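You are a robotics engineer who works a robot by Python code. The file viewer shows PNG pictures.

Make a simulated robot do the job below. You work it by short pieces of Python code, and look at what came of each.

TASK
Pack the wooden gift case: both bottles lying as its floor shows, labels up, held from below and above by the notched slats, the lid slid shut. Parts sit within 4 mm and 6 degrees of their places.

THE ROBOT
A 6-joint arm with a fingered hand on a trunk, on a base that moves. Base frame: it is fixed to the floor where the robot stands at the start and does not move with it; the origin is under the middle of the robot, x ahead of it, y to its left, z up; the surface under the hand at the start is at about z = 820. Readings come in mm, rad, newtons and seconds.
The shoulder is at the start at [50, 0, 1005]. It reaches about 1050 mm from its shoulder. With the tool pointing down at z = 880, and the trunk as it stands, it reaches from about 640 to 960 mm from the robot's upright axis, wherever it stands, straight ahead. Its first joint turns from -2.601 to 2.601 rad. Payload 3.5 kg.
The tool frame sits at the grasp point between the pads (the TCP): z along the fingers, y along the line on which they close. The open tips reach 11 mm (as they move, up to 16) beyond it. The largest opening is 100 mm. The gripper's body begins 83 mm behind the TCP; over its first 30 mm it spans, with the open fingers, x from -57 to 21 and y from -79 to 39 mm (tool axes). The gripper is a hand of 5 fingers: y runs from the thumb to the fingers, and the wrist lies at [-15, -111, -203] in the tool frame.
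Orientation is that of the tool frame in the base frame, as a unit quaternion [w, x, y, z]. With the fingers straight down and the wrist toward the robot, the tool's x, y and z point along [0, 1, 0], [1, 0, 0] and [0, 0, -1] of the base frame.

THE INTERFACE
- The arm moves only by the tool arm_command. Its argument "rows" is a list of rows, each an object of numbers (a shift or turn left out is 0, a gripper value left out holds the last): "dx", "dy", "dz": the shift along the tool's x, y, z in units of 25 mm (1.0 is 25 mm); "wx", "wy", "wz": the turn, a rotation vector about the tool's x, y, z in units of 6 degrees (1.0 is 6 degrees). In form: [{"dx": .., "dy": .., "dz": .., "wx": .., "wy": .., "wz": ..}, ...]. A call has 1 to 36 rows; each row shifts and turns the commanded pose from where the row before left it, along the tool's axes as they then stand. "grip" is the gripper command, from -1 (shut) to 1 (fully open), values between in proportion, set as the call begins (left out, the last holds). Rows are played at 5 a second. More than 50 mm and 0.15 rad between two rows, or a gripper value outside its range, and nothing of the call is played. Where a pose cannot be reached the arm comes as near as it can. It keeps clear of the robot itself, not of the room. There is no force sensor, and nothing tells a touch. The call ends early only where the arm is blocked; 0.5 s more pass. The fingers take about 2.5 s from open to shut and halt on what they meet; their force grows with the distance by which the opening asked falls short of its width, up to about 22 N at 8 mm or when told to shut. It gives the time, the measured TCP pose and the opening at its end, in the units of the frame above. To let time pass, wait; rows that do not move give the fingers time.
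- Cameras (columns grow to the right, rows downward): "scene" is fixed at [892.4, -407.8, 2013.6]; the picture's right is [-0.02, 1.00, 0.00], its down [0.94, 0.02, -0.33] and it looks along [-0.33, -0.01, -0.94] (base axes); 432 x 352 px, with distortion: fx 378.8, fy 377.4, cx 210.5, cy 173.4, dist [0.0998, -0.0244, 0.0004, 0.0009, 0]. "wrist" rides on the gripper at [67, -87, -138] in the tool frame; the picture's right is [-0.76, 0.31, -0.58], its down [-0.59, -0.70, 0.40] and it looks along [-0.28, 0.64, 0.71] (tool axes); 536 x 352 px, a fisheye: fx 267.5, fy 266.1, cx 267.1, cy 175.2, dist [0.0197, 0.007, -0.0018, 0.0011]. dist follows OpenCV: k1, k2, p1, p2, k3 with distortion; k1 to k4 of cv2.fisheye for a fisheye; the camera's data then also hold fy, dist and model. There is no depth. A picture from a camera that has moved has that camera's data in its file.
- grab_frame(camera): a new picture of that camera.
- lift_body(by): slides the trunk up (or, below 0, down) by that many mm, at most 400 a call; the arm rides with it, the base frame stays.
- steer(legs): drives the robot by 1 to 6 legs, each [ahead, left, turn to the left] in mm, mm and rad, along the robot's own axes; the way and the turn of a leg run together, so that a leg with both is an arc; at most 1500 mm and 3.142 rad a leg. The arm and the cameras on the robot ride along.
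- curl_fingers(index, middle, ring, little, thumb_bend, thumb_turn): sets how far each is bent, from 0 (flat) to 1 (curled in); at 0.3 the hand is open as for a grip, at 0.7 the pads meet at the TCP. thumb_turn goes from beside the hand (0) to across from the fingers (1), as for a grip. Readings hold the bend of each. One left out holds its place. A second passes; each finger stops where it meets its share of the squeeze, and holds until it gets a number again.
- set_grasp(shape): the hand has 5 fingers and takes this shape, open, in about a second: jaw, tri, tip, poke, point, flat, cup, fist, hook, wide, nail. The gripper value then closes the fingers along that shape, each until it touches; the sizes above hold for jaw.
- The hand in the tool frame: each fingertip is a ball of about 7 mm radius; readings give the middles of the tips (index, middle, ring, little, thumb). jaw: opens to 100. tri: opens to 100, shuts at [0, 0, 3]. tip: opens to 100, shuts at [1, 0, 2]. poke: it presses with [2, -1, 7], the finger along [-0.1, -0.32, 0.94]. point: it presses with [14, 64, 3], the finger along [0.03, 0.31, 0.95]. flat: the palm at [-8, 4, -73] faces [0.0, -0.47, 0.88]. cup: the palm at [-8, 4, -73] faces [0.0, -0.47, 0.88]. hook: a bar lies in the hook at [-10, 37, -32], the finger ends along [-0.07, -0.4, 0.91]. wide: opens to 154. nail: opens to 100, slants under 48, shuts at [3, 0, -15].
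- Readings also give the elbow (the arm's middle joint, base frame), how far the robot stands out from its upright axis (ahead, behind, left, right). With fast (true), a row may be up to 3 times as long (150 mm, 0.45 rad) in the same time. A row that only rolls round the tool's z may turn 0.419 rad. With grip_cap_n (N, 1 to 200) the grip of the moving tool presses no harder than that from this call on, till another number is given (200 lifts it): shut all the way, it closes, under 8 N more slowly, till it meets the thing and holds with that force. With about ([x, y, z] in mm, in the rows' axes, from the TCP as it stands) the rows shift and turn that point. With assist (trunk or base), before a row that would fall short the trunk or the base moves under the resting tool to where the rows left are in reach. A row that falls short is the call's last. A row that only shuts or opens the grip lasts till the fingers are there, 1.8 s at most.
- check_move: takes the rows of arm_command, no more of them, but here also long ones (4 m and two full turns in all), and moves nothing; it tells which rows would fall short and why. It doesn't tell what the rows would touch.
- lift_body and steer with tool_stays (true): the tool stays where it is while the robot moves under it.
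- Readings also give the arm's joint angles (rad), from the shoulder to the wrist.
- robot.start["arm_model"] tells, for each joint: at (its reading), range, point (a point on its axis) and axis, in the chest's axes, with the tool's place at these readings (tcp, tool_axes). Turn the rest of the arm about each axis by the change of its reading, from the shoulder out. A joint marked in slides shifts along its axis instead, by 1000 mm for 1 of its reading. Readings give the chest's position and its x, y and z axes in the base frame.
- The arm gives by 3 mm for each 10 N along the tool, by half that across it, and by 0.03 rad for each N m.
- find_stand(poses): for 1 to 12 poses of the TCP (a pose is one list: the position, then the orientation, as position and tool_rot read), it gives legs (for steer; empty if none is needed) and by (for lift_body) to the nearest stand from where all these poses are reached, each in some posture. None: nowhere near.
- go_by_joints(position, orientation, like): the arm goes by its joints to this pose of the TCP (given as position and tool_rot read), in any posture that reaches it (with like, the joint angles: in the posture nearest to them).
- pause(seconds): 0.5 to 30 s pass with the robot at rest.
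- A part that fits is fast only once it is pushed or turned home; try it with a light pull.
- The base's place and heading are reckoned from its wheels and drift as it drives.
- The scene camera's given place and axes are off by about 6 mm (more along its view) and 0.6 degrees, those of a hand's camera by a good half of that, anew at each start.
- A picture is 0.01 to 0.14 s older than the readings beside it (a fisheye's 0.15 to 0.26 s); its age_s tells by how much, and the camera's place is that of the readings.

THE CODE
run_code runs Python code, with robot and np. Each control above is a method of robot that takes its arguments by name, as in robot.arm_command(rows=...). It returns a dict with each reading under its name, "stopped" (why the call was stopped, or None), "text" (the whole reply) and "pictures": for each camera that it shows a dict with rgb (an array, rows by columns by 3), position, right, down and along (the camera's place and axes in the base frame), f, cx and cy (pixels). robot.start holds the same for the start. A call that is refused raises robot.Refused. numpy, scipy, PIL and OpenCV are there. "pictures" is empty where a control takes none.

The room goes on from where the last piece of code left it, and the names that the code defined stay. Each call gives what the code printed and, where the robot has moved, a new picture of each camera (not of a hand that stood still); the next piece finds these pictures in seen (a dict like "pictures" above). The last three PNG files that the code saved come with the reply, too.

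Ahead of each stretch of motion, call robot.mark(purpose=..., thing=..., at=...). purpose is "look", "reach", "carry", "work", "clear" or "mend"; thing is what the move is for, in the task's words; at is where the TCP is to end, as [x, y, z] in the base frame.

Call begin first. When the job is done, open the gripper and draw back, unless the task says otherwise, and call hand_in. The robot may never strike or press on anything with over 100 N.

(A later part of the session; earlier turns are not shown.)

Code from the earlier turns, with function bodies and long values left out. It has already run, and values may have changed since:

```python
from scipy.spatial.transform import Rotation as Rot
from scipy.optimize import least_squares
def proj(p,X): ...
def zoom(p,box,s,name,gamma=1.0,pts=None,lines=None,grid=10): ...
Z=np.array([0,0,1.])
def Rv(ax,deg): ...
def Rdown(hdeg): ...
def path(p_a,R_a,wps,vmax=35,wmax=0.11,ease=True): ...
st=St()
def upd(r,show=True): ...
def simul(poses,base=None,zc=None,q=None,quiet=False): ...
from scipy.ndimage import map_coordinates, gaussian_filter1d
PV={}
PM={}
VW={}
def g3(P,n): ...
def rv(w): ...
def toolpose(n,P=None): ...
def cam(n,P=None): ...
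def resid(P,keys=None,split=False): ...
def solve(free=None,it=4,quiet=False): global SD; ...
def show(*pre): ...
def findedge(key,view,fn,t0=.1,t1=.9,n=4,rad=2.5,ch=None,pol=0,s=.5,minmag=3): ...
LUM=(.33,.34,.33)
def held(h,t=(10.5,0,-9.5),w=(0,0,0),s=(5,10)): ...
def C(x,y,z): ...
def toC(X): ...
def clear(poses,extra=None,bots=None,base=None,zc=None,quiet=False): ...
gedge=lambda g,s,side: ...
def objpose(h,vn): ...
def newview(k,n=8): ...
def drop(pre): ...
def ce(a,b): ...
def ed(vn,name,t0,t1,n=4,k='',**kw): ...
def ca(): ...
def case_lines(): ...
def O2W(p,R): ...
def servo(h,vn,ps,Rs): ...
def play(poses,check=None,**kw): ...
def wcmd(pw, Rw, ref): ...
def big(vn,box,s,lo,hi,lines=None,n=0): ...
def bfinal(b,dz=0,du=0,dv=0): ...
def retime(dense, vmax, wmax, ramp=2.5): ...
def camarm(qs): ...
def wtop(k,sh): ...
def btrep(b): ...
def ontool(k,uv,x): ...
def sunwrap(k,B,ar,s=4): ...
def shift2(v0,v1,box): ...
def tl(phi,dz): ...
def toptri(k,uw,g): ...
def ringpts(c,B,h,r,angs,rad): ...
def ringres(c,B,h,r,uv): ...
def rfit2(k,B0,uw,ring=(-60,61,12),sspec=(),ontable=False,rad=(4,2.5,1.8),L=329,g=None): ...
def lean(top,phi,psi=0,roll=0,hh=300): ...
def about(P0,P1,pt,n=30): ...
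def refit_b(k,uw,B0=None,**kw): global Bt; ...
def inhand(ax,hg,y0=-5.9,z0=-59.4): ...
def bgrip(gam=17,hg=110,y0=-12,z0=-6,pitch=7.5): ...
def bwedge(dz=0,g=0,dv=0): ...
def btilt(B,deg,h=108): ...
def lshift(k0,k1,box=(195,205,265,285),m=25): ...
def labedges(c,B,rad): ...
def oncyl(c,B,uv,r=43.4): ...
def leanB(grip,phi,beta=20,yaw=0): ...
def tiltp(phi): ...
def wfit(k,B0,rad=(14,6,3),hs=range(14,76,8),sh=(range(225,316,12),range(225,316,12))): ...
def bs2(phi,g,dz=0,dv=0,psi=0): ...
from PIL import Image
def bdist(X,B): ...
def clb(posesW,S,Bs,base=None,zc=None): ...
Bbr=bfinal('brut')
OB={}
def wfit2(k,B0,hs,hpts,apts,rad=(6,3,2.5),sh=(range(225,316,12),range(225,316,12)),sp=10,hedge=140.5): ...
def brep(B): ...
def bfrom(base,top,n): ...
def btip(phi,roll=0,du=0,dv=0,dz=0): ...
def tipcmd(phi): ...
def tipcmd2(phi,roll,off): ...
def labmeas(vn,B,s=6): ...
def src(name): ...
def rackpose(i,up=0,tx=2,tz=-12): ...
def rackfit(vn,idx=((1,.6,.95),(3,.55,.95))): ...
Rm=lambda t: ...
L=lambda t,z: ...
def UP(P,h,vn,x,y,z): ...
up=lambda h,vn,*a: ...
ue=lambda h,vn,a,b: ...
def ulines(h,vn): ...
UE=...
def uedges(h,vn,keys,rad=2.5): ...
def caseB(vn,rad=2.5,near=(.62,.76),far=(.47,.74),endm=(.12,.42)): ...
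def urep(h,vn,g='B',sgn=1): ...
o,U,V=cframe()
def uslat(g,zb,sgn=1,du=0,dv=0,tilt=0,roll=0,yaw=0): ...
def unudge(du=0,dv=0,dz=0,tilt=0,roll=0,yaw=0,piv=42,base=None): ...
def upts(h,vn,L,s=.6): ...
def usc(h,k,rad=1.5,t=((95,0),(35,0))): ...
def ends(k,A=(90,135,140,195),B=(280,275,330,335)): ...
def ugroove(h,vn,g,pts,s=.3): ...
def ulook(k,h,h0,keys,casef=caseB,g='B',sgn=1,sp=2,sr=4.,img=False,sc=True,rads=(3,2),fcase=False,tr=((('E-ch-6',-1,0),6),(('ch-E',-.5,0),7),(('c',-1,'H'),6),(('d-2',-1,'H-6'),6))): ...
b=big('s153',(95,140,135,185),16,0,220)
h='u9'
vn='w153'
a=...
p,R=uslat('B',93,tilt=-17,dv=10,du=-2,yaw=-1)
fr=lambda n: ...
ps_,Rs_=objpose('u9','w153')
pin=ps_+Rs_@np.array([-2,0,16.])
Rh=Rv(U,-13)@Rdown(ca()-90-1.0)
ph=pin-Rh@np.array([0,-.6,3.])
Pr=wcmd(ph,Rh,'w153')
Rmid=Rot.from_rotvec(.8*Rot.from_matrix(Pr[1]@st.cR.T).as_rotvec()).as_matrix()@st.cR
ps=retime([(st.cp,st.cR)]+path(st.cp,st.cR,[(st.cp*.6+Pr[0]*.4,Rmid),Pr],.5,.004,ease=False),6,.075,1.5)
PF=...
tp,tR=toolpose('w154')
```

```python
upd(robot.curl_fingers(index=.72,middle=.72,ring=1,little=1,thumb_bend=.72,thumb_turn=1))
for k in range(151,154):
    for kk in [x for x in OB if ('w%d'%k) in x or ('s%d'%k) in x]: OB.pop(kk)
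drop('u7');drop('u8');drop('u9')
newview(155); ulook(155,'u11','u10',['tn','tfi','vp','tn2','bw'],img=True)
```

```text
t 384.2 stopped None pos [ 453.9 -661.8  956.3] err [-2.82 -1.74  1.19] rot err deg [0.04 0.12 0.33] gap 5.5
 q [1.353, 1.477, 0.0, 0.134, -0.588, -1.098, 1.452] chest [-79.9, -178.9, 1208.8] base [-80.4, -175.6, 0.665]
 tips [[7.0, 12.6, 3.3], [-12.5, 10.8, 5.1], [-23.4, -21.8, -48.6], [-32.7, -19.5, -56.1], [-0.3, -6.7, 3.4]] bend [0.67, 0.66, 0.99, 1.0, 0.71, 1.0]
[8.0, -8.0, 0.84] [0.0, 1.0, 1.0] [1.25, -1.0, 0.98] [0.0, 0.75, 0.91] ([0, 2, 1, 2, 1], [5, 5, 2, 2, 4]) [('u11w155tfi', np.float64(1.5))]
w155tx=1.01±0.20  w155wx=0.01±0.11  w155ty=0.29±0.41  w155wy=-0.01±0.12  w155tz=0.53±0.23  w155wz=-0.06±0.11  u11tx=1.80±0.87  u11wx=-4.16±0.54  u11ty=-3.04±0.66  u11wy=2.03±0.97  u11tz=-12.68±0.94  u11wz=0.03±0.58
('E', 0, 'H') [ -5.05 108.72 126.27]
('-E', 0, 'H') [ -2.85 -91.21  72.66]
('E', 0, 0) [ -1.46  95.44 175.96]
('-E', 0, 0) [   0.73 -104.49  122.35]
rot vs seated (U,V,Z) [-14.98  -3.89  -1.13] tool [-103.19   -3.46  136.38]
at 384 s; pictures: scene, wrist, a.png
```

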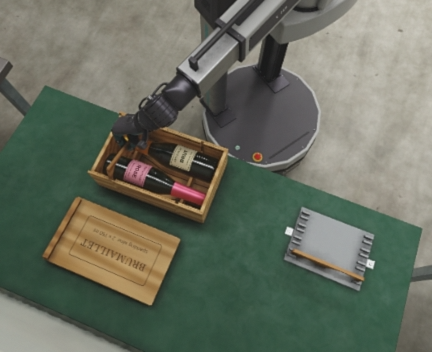

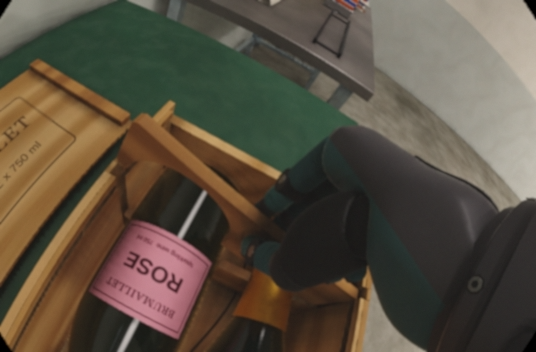

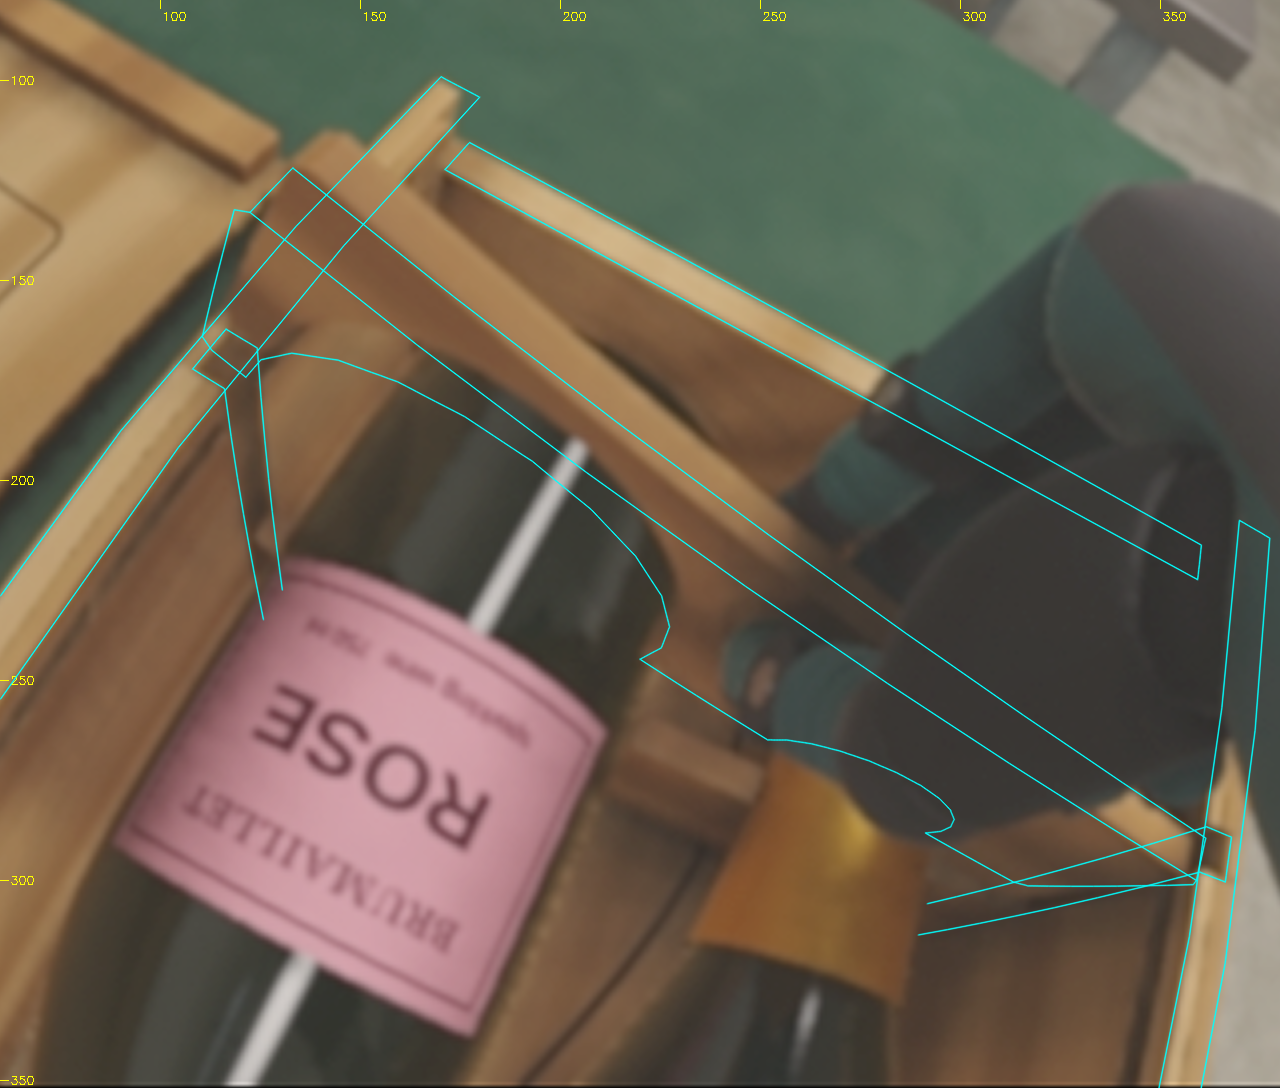

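```python
from scipy.optimize import minimize
from scipy.ndimage import gaussian_filter
def umodel():
    E,H,ch,T=PV['su_E'],PV['su_H'],2.8,PV['sl_T']; cx=(PV['su_d']+PV['su_c'])/2; R=(PV['su_d']-PV['su_c'])/2; S=[]
    def seg(a,b,n,w,sg=0):
        a=np.array(a,float); b=np.array(b,float); d=(b-a)/np.linalg.norm(b-a)
        for t in np.linspace(0,1,n): S.append(np.r_[a+(b-a)*t,d,w,sg])
    seg((99,-T,0),(18,-T,0),16,1.5,1); seg((99,T,0),(22,T,0),14,1); seg((E,-T,4),(E,-T,46),9,1); seg((E,-T+1,ch),(E,T-1,ch),3,1); seg((E-ch,-T+1,0),(E-ch,T-1,0),3,1)
    seg((-80,-T,0),(-99,-T,0),5,1.5,1); seg((-E,-T,5),(-E,-T,40),7,1); seg((3,-T,H),(-12,-T,H),4,1); seg((99,-T,H),(94.5,-T,H),2,1); seg((-90,T,0),(-99,T,0),3,.7)
    for t in np.linspace(.35,2.9,18): S.append(np.r_[cx+R*np.cos(t),-T,H-R*np.sin(t),-np.sin(t),0,-np.cos(t),1,0])
    return np.array(S)
def pinchpt(vn):
    f=np.array(VW[vn]['r']['fingertips']); t=np.clip((f[4,0]-f[1,0])/(f[0,0]-f[1,0]),0,1); return (f[4]+f[1]+(f[0]-f[1])*t)/2
def usearch(h,vn,sp=(2,3,3),sr=(5,5,2.5),N=2500,seed=0):
    S=umodel(); c=cam(vn); tp,tR=toolpose(vn); im=np.log(c['rgb'].astype(float)+15); pp=pinchpt(vn)
    GR={s:[np.stack([gaussian_filter(im[...,k],s,order=o_) for k in range(3)],-1) for o_ in ((0,1),(1,0))] for s in (2.,.9)}
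    x0=np.r_[g3(PV,h+'t'),g3(PV,h+'w')]; sg=np.r_[sp,sr]
    def score(x,s):
        Rr=rv(x[3:]); X=tp+(x[:3]+S[:,:3]@Rr.T)@tR.T; q=proj(c,np.vstack([X,X+(S[:,3:6]@Rr.T)@tR.T])); a=q[:len(S)]; t=q[len(S):]-a; t/=np.linalg.norm(t,axis=1)[:,None]
        g=sum(np.stack([map_coordinates(GR[s][i][...,k],[a[:,1],a[:,0]],order=1) for k in range(3)],1)*nn[:,None] for i,nn in ((0,t[:,1]),(1,-t[:,0])))
        m=np.where(S[:,7]!=0,np.maximum(g.mean(1)*1.7,0),np.linalg.norm(g,axis=1))*s
        return (S[:,6]*np.tanh(m/.12)).sum()-.5*(((x-x0)/sg)**2).sum()*.5-.5*(((pp-x[:3])@Rr[:,1])/1.)**2
    rng=np.random.default_rng(seed); X=x0+rng.normal(size=(N,6))*sg*.8
    for x in X: n=rv(x[3:])[:,1]; x[:3]+=n*((pp-x[:3])@n+rng.normal()*.6)
    sc=np.array([score(x,2.) for x in X]); best=[]
    for i in np.argsort(-sc)[:6]:
        x=X[i]
        for s in (2.,.9): r=minimize(lambda y:-score(y,s),x,method='Nelder-Mead',options=dict(maxfev=260,initial_simplex=np.vstack([x,x+np.eye(6)*.4*s]))); x=r.x
        best.append((-r.fun,x))
    best.sort(key=lambda b:-b[0]); x=best[0][1]; print('scores',[round(b[0],1) for b in best],x.round(1),'pinch off',((pp-x[:3])@rv(x[3:])[:,1]).round(2))
    for i,k in enumerate('xyz'): PV[h+'t'+k]=x[i]; PV[h+'w'+k]=x[3+i]
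    return x
def uarc(h,vn,rad=2):
    c=cam(vn); cx=(PV['su_d']+PV['su_c'])/2; R=(PV['su_d']-PV['su_c'])/2; H=PV['su_H']; n=0
    for j,t in enumerate((.7,1.1,1.5,1.9,2.3)):
        f=lambda t:(cx+R*1.002*np.cos(t),-1,H-R*1.002*np.sin(t))
        n+=len(findedge(h+vn+'arc%d'%j,vn,ue(h,vn,f(t-.08),f(t+.08)),0,1,1,rad=rad,s=.7,minmag=4))
    return n
def forget(keep):
    for kk in [x for x in OB if not any(s in x for s in keep)]: OB.pop(kk)
def ulook(k,h,h0,keys=('tn','tfi','vp','vm','tn2','bw'),casef=caseB,g='B',sgn=1,img=False,sc=True,search=True,con=None,sp=(2,3,3),sr=(5,5,2.5)):
    vn='w%d'%k; pv='w%d'%(k-1); forget(['none']); held(h,g3(PV,h0+'t'),g3(PV,h0+'w'),s=(4,6))
    for a in 'xyz': PV[vn+'t'+a]=PM[vn+'t'+a]+PV[pv+'t'+a]-PM[pv+'t'+a]
    for rr in (4,2): nc=casef(vn,rr); solve(lambda n:n.startswith(vn),quiet=True,it=2)
    if search: usearch(h,vn,sp,sr,N=1200)
    fr=lambda n:n.startswith((h+'t',h+'w',vn)); pp=pinchpt(vn)
    OB[h+'pin']=('f',None,lambda P:(pp-g3(P,h+'t'))@rv(g3(P,h+'w'))[:,1],None,.8)
    if con: ugroove(h,vn,g,con)
    for rr in (2,1.6):
        n=(list(uedges(h,vn,keys,rr).values()),uarc(h,vn,rr),usc(h,k) if sc else 0); solve(fr,quiet=True,it=2)
    print(nc,n,[(kk,np.sqrt(np.mean(r**2)).round(1)) for kk,r in resid(PV,None,True).items() if np.sqrt(np.mean(r**2))>1.2])
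    print('t',g3(PV,h+'t'),'w',g3(PV,h+'w'),'view',g3(PV,vn+'t')); urep(h,vn,g,sgn)
    if img: zoom(cam(vn),(60,80,380,352),4,'a.png',0.7,lines=ulines(h,vn)+case_lines(),grid=50)
PV['su_ch']=2.8
import time; t0_=time.time(); ulook(155,'u11','u10',keys=('tn','tfi','vp','tn2','bw'),img=True); print(time.time()-t0_)
```

```text
scores [np.float64(74.8), np.float64(74.8), np.float64(74.8), np.float64(74.8), np.float64(74.8), np.float64(74.2)] [  1.    3.2 -10.3   1.4   4.    2.3] pinch off -0.12
[5, 5, 2, 2, 4] ([5, 3, 3, 2, 1], 5, 3) []
t [  0.57   2.81 -11.09] w [1.18 3.55 2.4 ] view [0.98 0.19 0.52]
('E', 0, 'H') [-10.73 108.36 127.23]
('-E', 0, 'H') [  0.43 -89.83  68.53]
('E', 0, 0) [-11.88  93.66 176.64]
('-E', 0, 0) [  -0.72 -104.53  117.93]
rot vs seated (U,V,Z) [-16.53   1.72  -2.89] tool [-103.29   -3.47  136.36]
4.358105659484863
at 384 s; pictures: a.png
```

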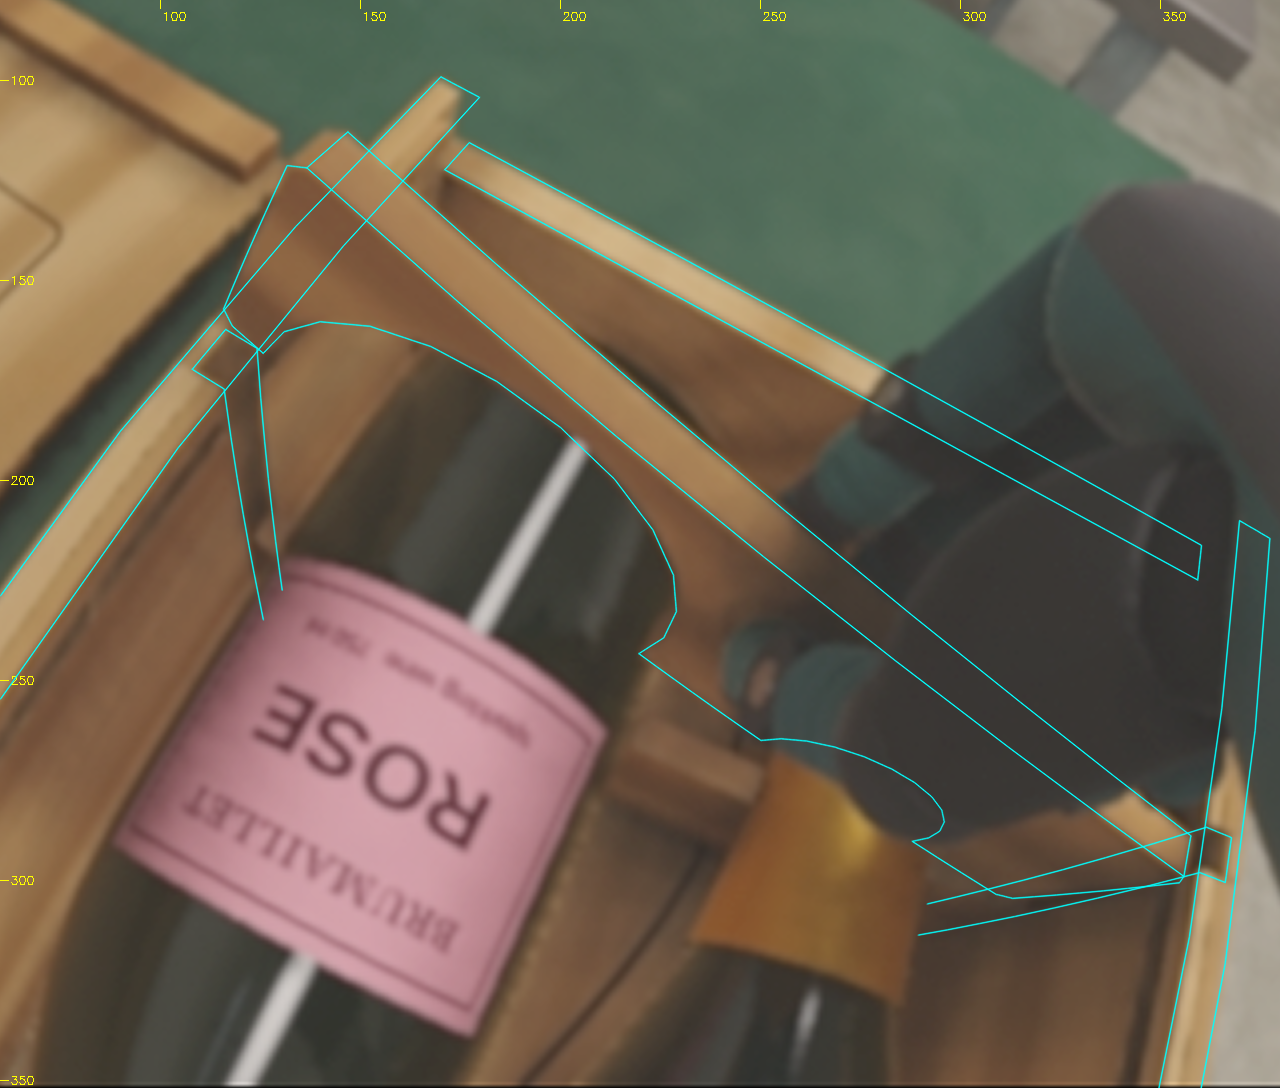

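```python
def uconf(t,zf,uf,roll,vn_=-103.2,g='B',un=0):
    # near end (-x) stays in its groove; far bottom corner at height zf, offset uf
    E,H,ch=PV['su_E'],PV['su_H'],PV['su_ch']
    def mk(x): 
        R=Rv(Z,x[0])@Rv(U,t)@Rv(V,roll)@Rdown(ca()-90); return C(PV['c_'+g]+uf,x[1],zf)-R@np.array([E,0,H]),R
    def f(x):
        p,R=mk(x); X=toC(p+np.array([[-E,0,z] for z in np.linspace(ch,H-ch,40)])@R.T); zc=min(124,X[:,2].max()); zc=max(zc,X[:,2].min()); Q=np.array([np.interp(zc,X[::-1,2],X[::-1,k]) for k in range(2)])
        return [Q[0]-PV['c_'+g]-un,Q[1]-vn_]
    return mk(least_squares(f,[0,104]).x)
W_=[uconf(-16.2,129.5,-10,1.3,-103.6),uconf(-13,130.3,-6,1,-103.3),uconf(-8,130.3,-2,.7,-103.1),uconf(-3,129.3,0,.5,-103.0)]
for p,R in W_: print(toC(p+R@[103.5,0,51.5]).round(1),toC(p+R@[-103.5,0,51.5]).round(1),toC(p).round(1))
cm=[servo('u11','w155',*w_) for w_ in W_]
ps=retime([(st.cp,st.cR)]+path(st.cp,st.cR,cm,.3,.002,ease=False),3.5,.035,1.5); simul(ps)
robot.mark(purpose='mend',thing='upper notched slat',at=cm[-1][0].tolist())
play(ps)
newview(156); ulook(156,'u12','u11',img=True); ends(156,(85,135,135,195))
```

```text
[-109.8  108.5  129.6] [-99.5 -90.   71.8] [-105.1   -5.1  150.1]
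[-105.8  107.6  130.4] [-99.4 -94.   83.8] [-103.2   -4.8  157.2]
[-101.8  105.   130.4] [-99.6 -99.9 101.5] [-101.3   -4.6  166.9]
[-99.8 104.  129.4] [ -99.8 -102.7  118.5] [-100.3   -2.   175.4]
n 13 min margins [1.21 0.81 9.   0.55 2.23 0.69 1.54] min|q6| 1.1 end q [ 1.32  1.53  0.    0.17 -0.63 -1.32  1.28] max step [0.01 0.01 0.   0.   0.01 0.02 0.02]
t 387.1 stopped None pos [ 457.5 -656.5  984.5] err [-1.55 -1.64  1.51] rot err deg [ 0.24 -0.11 -0.03] gap 5.7
 q [1.316, 1.534, 0.0, 0.169, -0.632, -1.321, 1.286] chest [-79.7, -178.9, 1208.8] base [-80.5, -175.6, 0.665]
 tips [[7.0, 12.6, 3.3], [-11.8, 9.3, 4.2], [-23.4, -21.8, -48.6], [-32.7, -19.5, -56.1], [2.4, -7.3, 0.5]] bend [0.67, 0.68, 0.99, 1.0, 0.68, 1.0]
scores [np.float64(74.0), np.float64(74.0), np.float64(74.0), np.float64(74.0), np.float64(74.0), np.float64(74.0)] [ 1.8  1.9 -8.8 -0.8  5.5  5.6] pinch off 0.16
[5, 5, 2, 2, 4] ([5, 3, 1, 3, 2, 2], 5, 0) [('u12pin', np.float64(1.9))]
t [  0.38   0.2  -10.95] w [-1.76  6.41  4.89] view [ 1.49 -0.02 -0.56]
('E', 0, 'H') [ -4.88 107.17 133.06]
('-E', 0, 'H') [  4.64 -98.41 110.83]
('E', 0, 0) [ -2.64 101.74 184.28]
('-E', 0, 0) [   6.87 -103.85  162.05]
rot vs seated (U,V,Z) [-6.11 -2.34 -2.77] tool [-97.67  -1.5  162.22]
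at 387 s; pictures: scene, wrist, a.png, tmp.png
```

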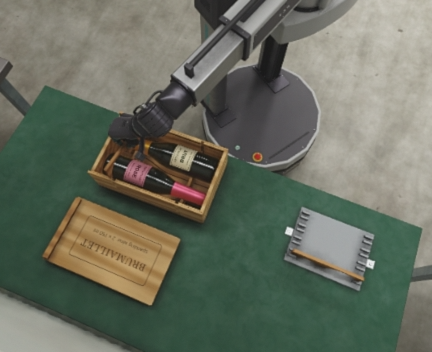

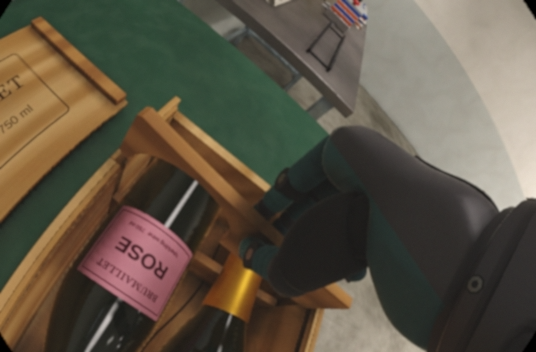

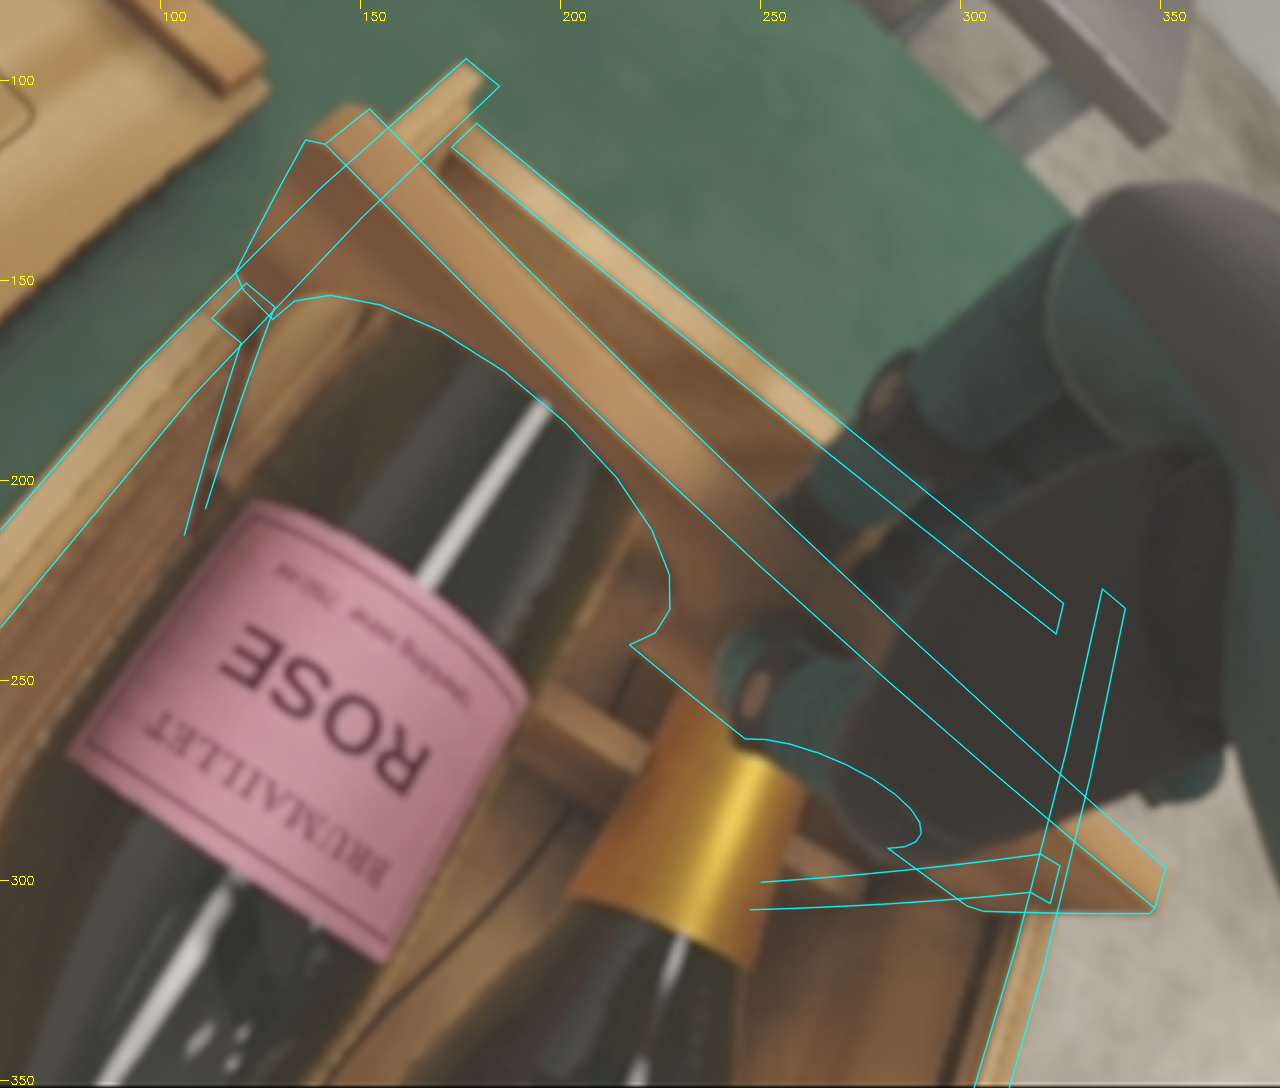

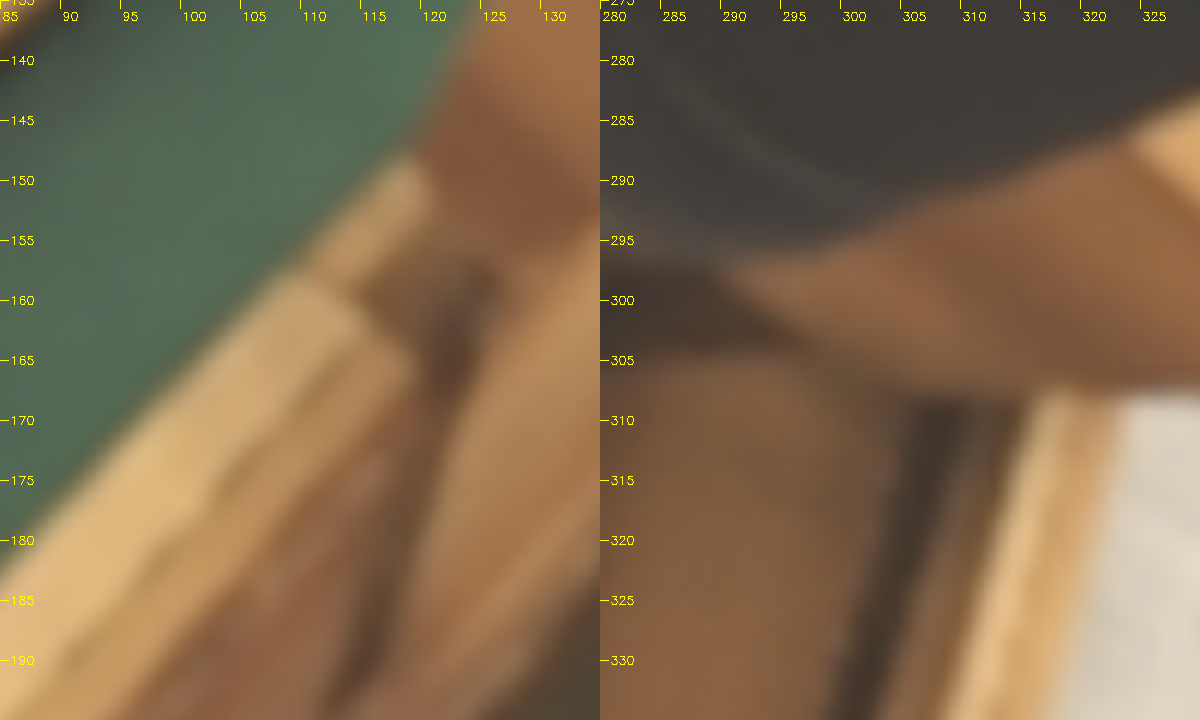

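```python
p0=st.p.copy()
rows=[unudge(du=du,dv=dv,piv=0) for du,dv in ((-1.2,0),(-3,-.2),(-4.6,-.5),(-5.6,-.9))]
play(rows,check=False)
def nearpt(h,vn,g='B',z=122,e='-E'):
    X=np.array([toC(UP(PV,h,vn,e,0,zz)) for zz in (0,'H')]); t=(z-X[0,2])/(X[1,2]-X[0,2]); return (X[0]+(X[1]-X[0])*t-[PV['c_'+g],0,0]).round(2)
newview(157); ulook(157,'u13','u12',img=True,sc=False); print('near at lip',nearpt('u13','w157')); ends(157,(85,135,135,195),(285,280,335,340))
```

```text
t 388.3 stopped None pos [ 457.1 -660.7  984.2] err [ 0.63 -0.79  1.2 ] rot err deg [ 0.24 -0.11 -0.14] gap 5.8
 q [1.323, 1.532, 0.0, 0.171, -0.63, -1.314, 1.281] chest [-79.7, -179.0, 1208.8] base [-80.4, -175.6, 0.665]
 tips [[7.6, 13.1, 2.4], [-12.1, 10.0, 4.3], [-23.4, -21.8, -48.6], [-32.7, -19.5, -56.1], [2.4, -7.3, 0.5]] bend [0.66, 0.68, 0.99, 1.0, 0.69, 1.0]
scores [np.float64(69.1), np.float64(69.1), np.float64(69.1), np.float64(69.1), np.float64(69.0), np.float64(68.7)] [  0.6   4.3 -12.5   5.4   7.    9.8] pinch off -0.6
[4, 5, 2, 2, 4] ([5, 2, 2, 4, 2, 2], 4, 0) [('u13w157tfi', np.float64(1.3))]
t [ -0.45   3.82 -12.92] w [5.42 7.19 9.58] view [-0.46  0.71 -1.  ]
('E', 0, 'H') [-15.52 105.37 135.25]
('-E', 0, 'H') [ 12.68 -98.41 112.23]
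('E', 0, 0) [-19.54  99.05 186.26]
('-E', 0, 0) [   8.66 -104.73  163.24]
rot vs seated (U,V,Z) [-6.74  4.95 -7.56] tool [-101.59   -2.61  161.79]
near at lip [ 11.91 -99.62 122.  ]
at 388 s; pictures: scene, wrist, a.png, tmp.png
```

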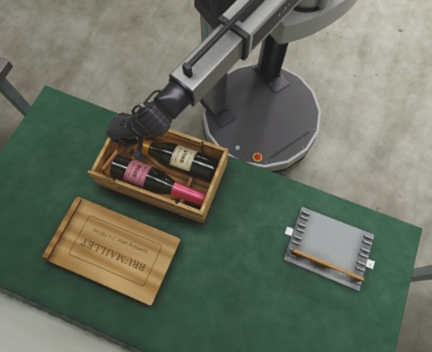

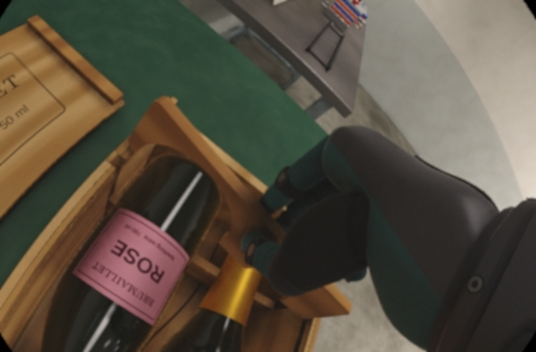

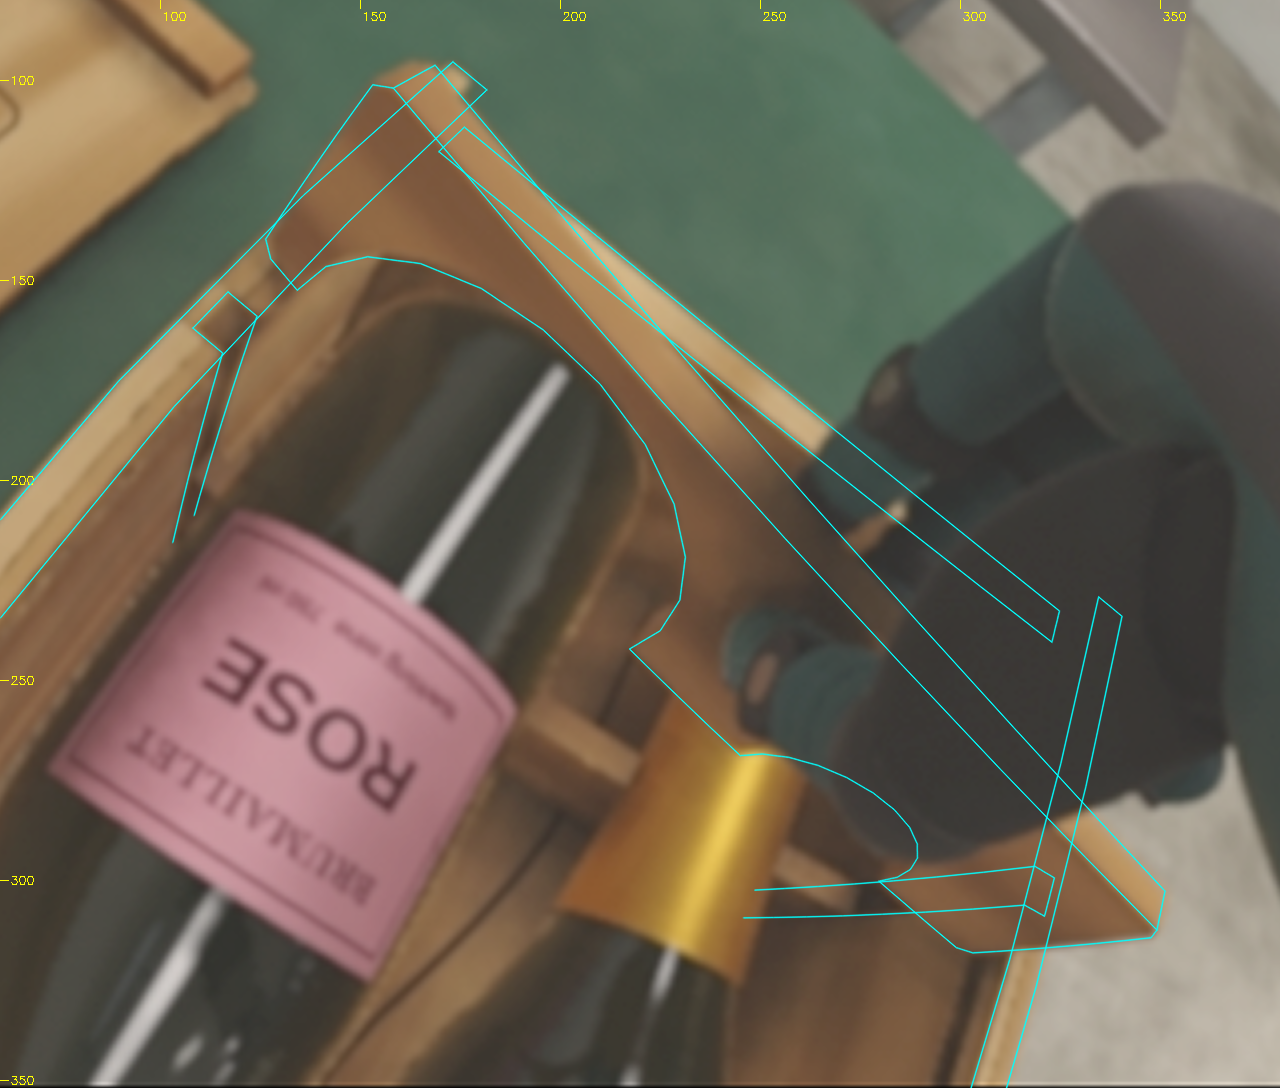

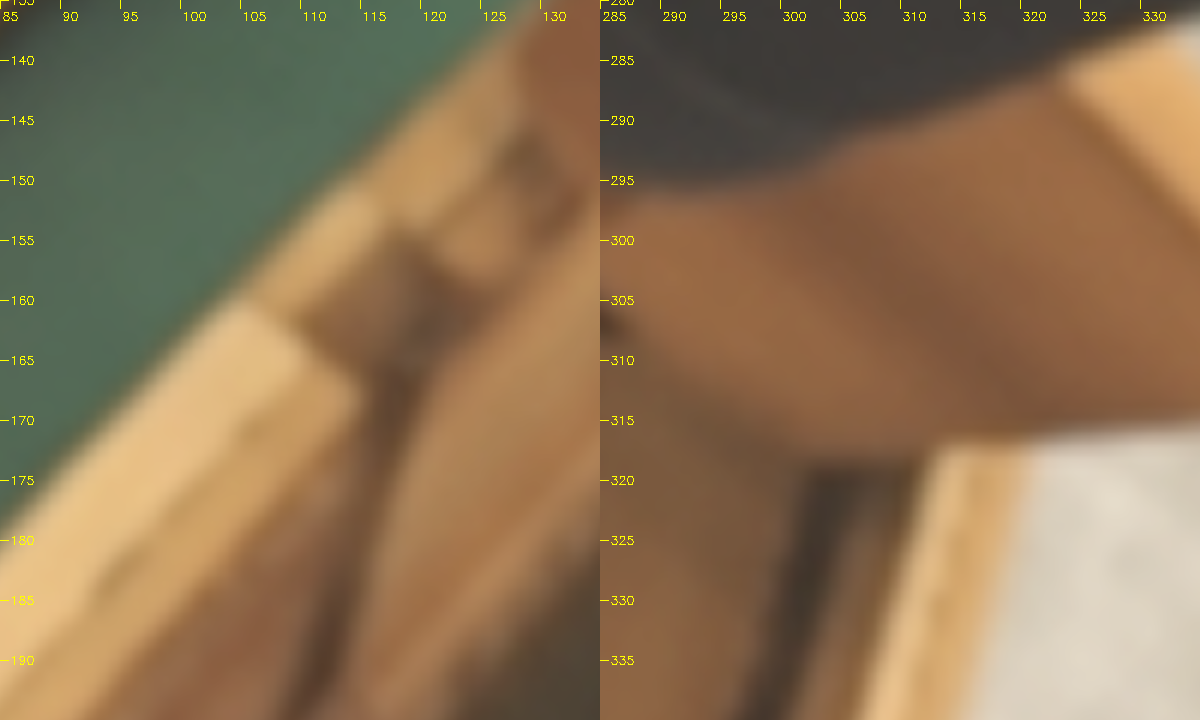

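```python
def upose(t,zn,un=0,uf=0,roll=0,v=.3,g='B'):
    # near (-x) bottom corner at height zn; both ends' offsets; v = centre of the bottom edge
    E,H=PV['su_E'],PV['su_H']; R=Rv(Z,np.degrees((uf-un)/(2*E)))@Rv(U,t)@Rv(V,roll)@Rdown(ca()-90); pb=C(PV['c_'+g]+(un+uf)/2,v,0); pb[2]=PV['zt']+zn+E*R[2,0]
    return pb-R@np.array([0,0,H]),R
p,R=objpose('u13','w157')
W_=[(p+V*2.2+Z*2,R),upose(-5,124.5,8,-10,3,6),upose(-3,129.5,2,-3,1,2.5),upose(-2,128,0,0,0,.4)]
for p,R in W_: print(toC(p+R@[103.5,0,51.5]).round(1),toC(p+R@[-103.5,0,51.5]).round(1))
cm=[servo('u13','w157',*w_) for w_ in W_]
ps=retime([(st.cp,st.cR)]+path(st.cp,st.cR,cm,.3,.002,ease=False),3.5,.03,1.5); simul(ps)
robot.mark(purpose='mend',thing='upper notched slat',at=cm[-1][0].tolist())
play(ps)
newview(158); ulook(158,'u14','u13',img=True); ends(158,(100,115,150,175),(280,280,330,340))
```

```text
[-115.4  107.6  137.3] [-87.2 -96.2 114.3]
[-109.8  108.7  142.6] [-91.9 -96.7 124.6]
[-102.8  105.8  140.4] [ -97.9 -100.8  129.6]
[-99.8 103.8 135.3] [ -99.8 -103.   128.1]
n 10 min margins [1.24 0.87 9.   0.62 2.15 0.69 1.72] min|q6| 1.29 end q [ 1.3   1.53  0.    0.17 -0.72 -1.29  1.17] max step [0.   0.01 0.   0.   0.01 0.01 0.02]
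t 390.5 stopped None pos [ 455.5 -656.5  990.6] err [-2.22 -0.62 -0.55] rot err deg [-0.03 -0.3   0.08] gap 5.8
 q [1.295, 1.531, 0.0, 0.162, -0.717, -1.286, 1.173] chest [-79.8, -178.9, 1208.8] base [-80.5, -175.6, 0.665]
 tips [[7.6, 13.1, 2.4], [-12.1, 10.0, 4.3], [-23.4, -21.8, -48.6], [-32.7, -19.5, -56.1], [2.4, -7.3, 0.5]] bend [0.66, 0.67, 0.99, 1.0, 0.69, 1.0]
scores [np.float64(69.7), np.float64(69.7), np.float64(69.7), np.float64(69.7), np.float64(69.7), np.float64(69.6)] [  0.1   4.2 -12.5   5.5   6.8   9.9] pinch off -0.6
[4, 5, 1, 1, 4] ([5, 3, 0, 4, 2, 1], 3, 3) []
t [ -0.14   3.92 -13.02] w [5.31 7.16 9.5 ] view [ 1.25 -0.07  1.65]
('E', 0, 'H') [ -0.64 103.56 137.25]
('-E', 0, 'H') [  -1.14 -103.29  129.28]
('E', 0, 0) [ -0.37 101.57 188.77]
('-E', 0, 0) [  -0.87 -105.27  180.8 ]
rot vs seated (U,V,Z) [-2.21 -0.3   0.13] tool [-98.    -3.38 171.5 ]
at 390 s; pictures: scene, wrist, a.png, tmp.png
```

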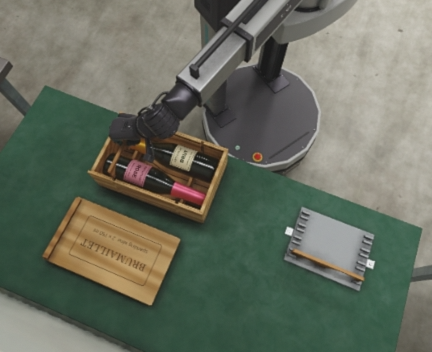

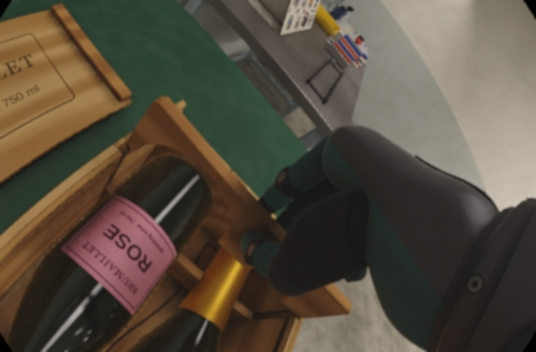

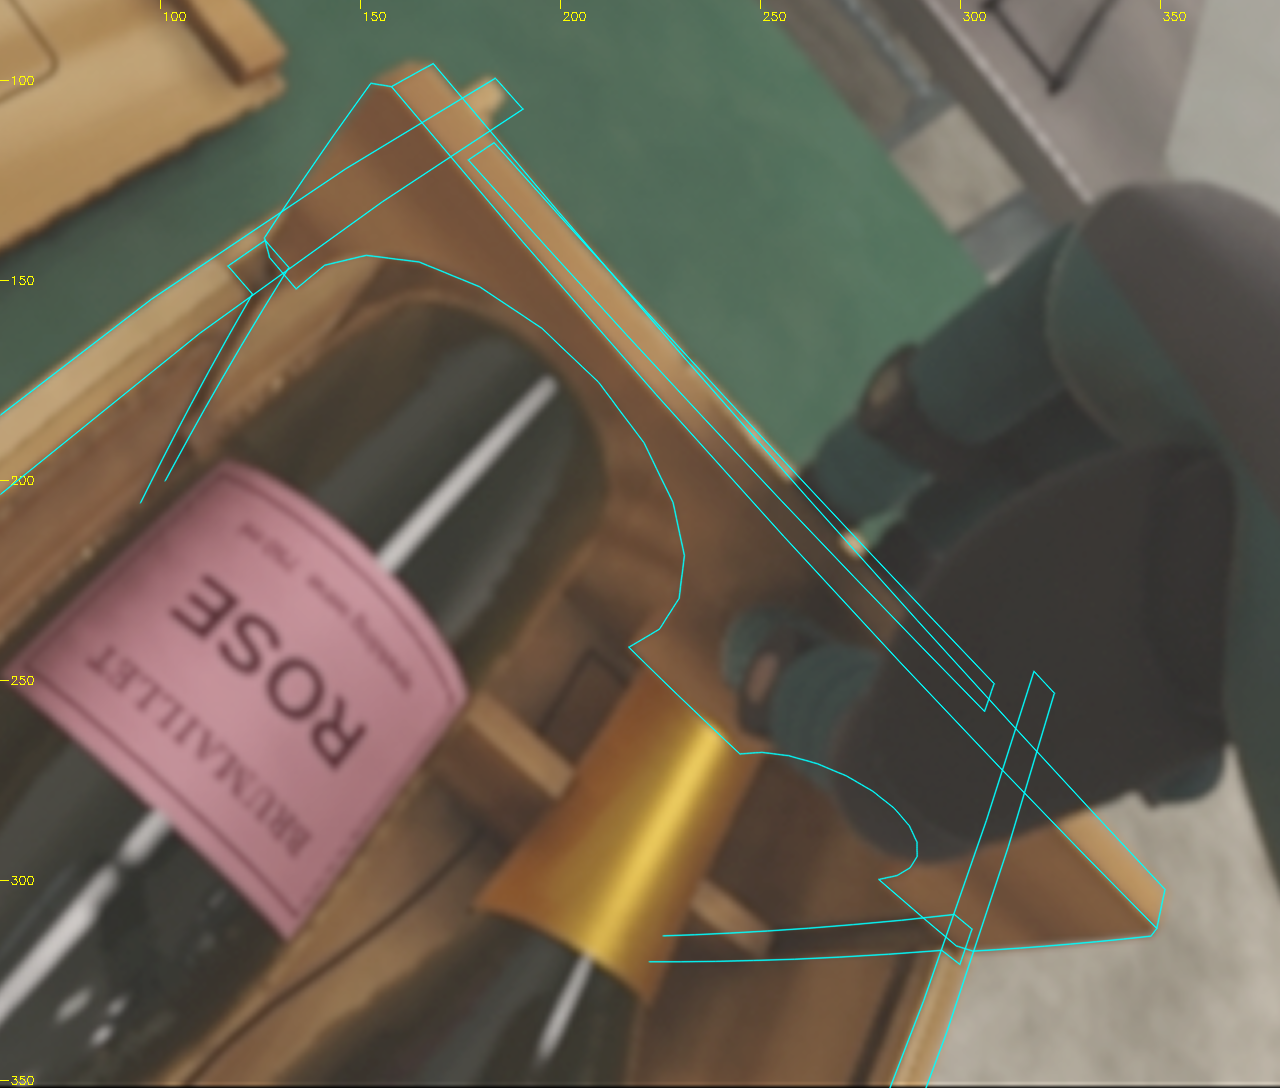

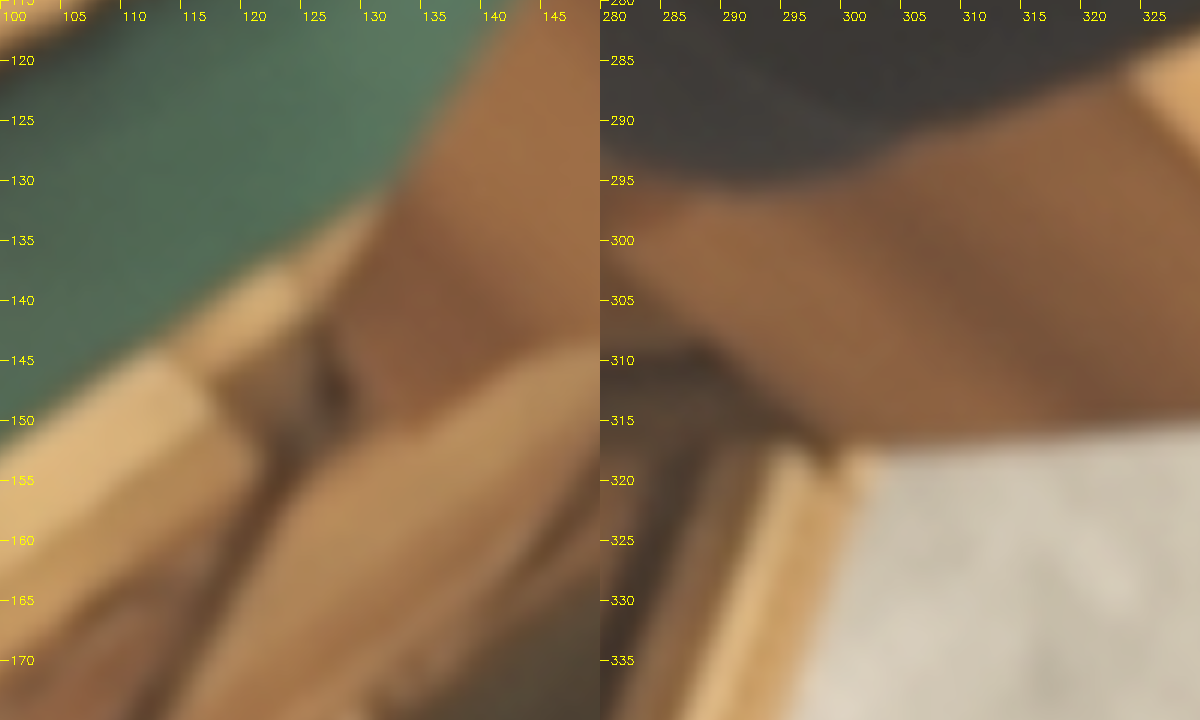

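```python
def caseB(vn,rad=2.5,near=(.6,.75),far=(.47,.74)):
    r2=min(rad,2.2)
    n=[len(ed(vn,'far',*far,5,rad=rad,ch=(1,0,-1))),len(ed(vn,'fari',*far,5,rad=rad)),len(ed(vn,'near',*near,3,rad=rad,ch=(1,0,-1))),len(ed(vn,'neari',*near,3,rad=rad))]
    n+=[len(findedge(vn+'gfp',vn,gedge('B','+','+'),.5,.8,3,ch=LUM,rad=r2,pol=1)),len(findedge(vn+'gfm',vn,gedge('B','-','+'),.5,.8,3,ch=LUM,rad=r2,pol=-1)),len(findedge(vn+'gnp',vn,gedge('B','+','-'),.5,.8,3,ch=LUM,rad=rad,pol=-1))]
    return n
for pol in (1,-1):
    print(pol,[ (nm,np.round(findedge('tmp','w158',gedge('B',a,b),.5,.8,3,ch=LUM,rad=2.5,pol=pol),1).tolist()) for nm,a,b in (('fp','+','+'),('fm','-','+'),('np','+','-'))])
drop('tmp')
a=big('w158',(90,135,140,205),11,0,150,case_lines()); b=big('w158',(240,280,310,350),11,0,150,case_lines()); Image.fromarray(np.hstack([a,b])).save('tmp.png')
```

```text
1 [('fp', []), ('fm', [[113.7, 175.4], [117.0, 169.8], [120.4, 163.7]]), ('np', [[256.9, 319.2], [264.5, 318.8], [272.6, 318.4]])]
-1 [('fp', [[106.6, 181.9], [109.5, 176.4], [112.7, 170.5]]), ('fm', []), ('np', [])]
at 390 s; pictures: tmp.png
```

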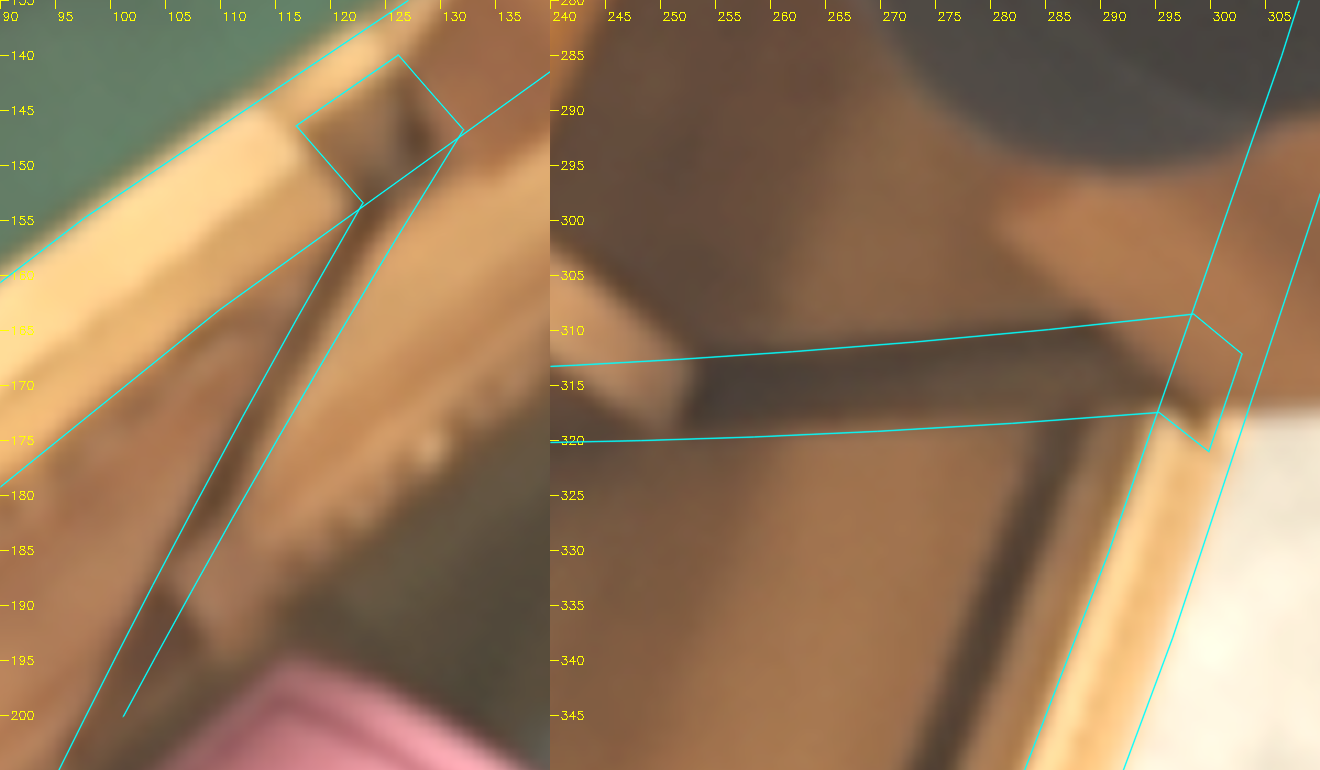

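```python
def caseB(vn,rad=2.5,near=(.6,.75),far=(.47,.74),tn=(.5,.75)):
    r2=min(rad,2.2)
    n=[len(ed(vn,'far',*far,5,rad=rad,ch=(1,0,-1))),len(ed(vn,'fari',*far,5,rad=rad,s=1)),len(ed(vn,'near',*near,3,rad=rad,ch=(1,0,-1))),len(ed(vn,'neari',*near,3,rad=rad,s=1))]
    n+=[len(findedge(vn+'gfp',vn,gedge('B','+','+'),.5,.8,3,ch=LUM,rad=r2,pol=-1)),len(findedge(vn+'gfm',vn,gedge('B','-','+'),.5,.8,3,ch=LUM,rad=r2,pol=1)),len(findedge(vn+'gnp',vn,gedge('B','+','-'),*tn,3,ch=LUM,rad=rad,pol=1,s=.35))]
    n+=[len(findedge(vn+'gr',vn,ce(('B+gw','W-T+4','H'),('B+gw','W-1','H')),0,1,1,ch=LUM,rad=1.5,s=.6))]
    return n
UK2=('tn','tfi','vp','vm','tn2','bw','bm')
UE['bm']=(((-78,-1,'H'),(-96,-1,'H')),3,LUM)
ulook(158,'u14','u14',keys=UK2,search=False)
a=big('w158',(105,120,155,170),12,0,190,ulines('u14','w158')+case_lines()); b=big('w158',(270,285,320,335),12,0,170,ulines('u14','w158')+case_lines()); Image.fromarray(np.hstack([a,b])).save('tmp.png')
```

```text
[4, 5, 1, 1, 4] ([5, 3, 0, 4, 2, 1, 3], 3, 3) []
t [ -0.15   3.95 -12.94] w [5.43 7.19 9.49] view [ 1.24 -0.08  1.64]
('E', 0, 'H') [ -0.58 103.58 137.22]
('-E', 0, 'H') [  -1.07 -103.26  129.14]
('E', 0, 0) [ -0.41 101.57 188.74]
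('-E', 0, 0) [  -0.9  -105.28  180.66]
rot vs seated (U,V,Z) [-2.24 -0.19  0.13] tool [-98.    -3.39 171.49]
at 390 s; pictures: tmp.png
```

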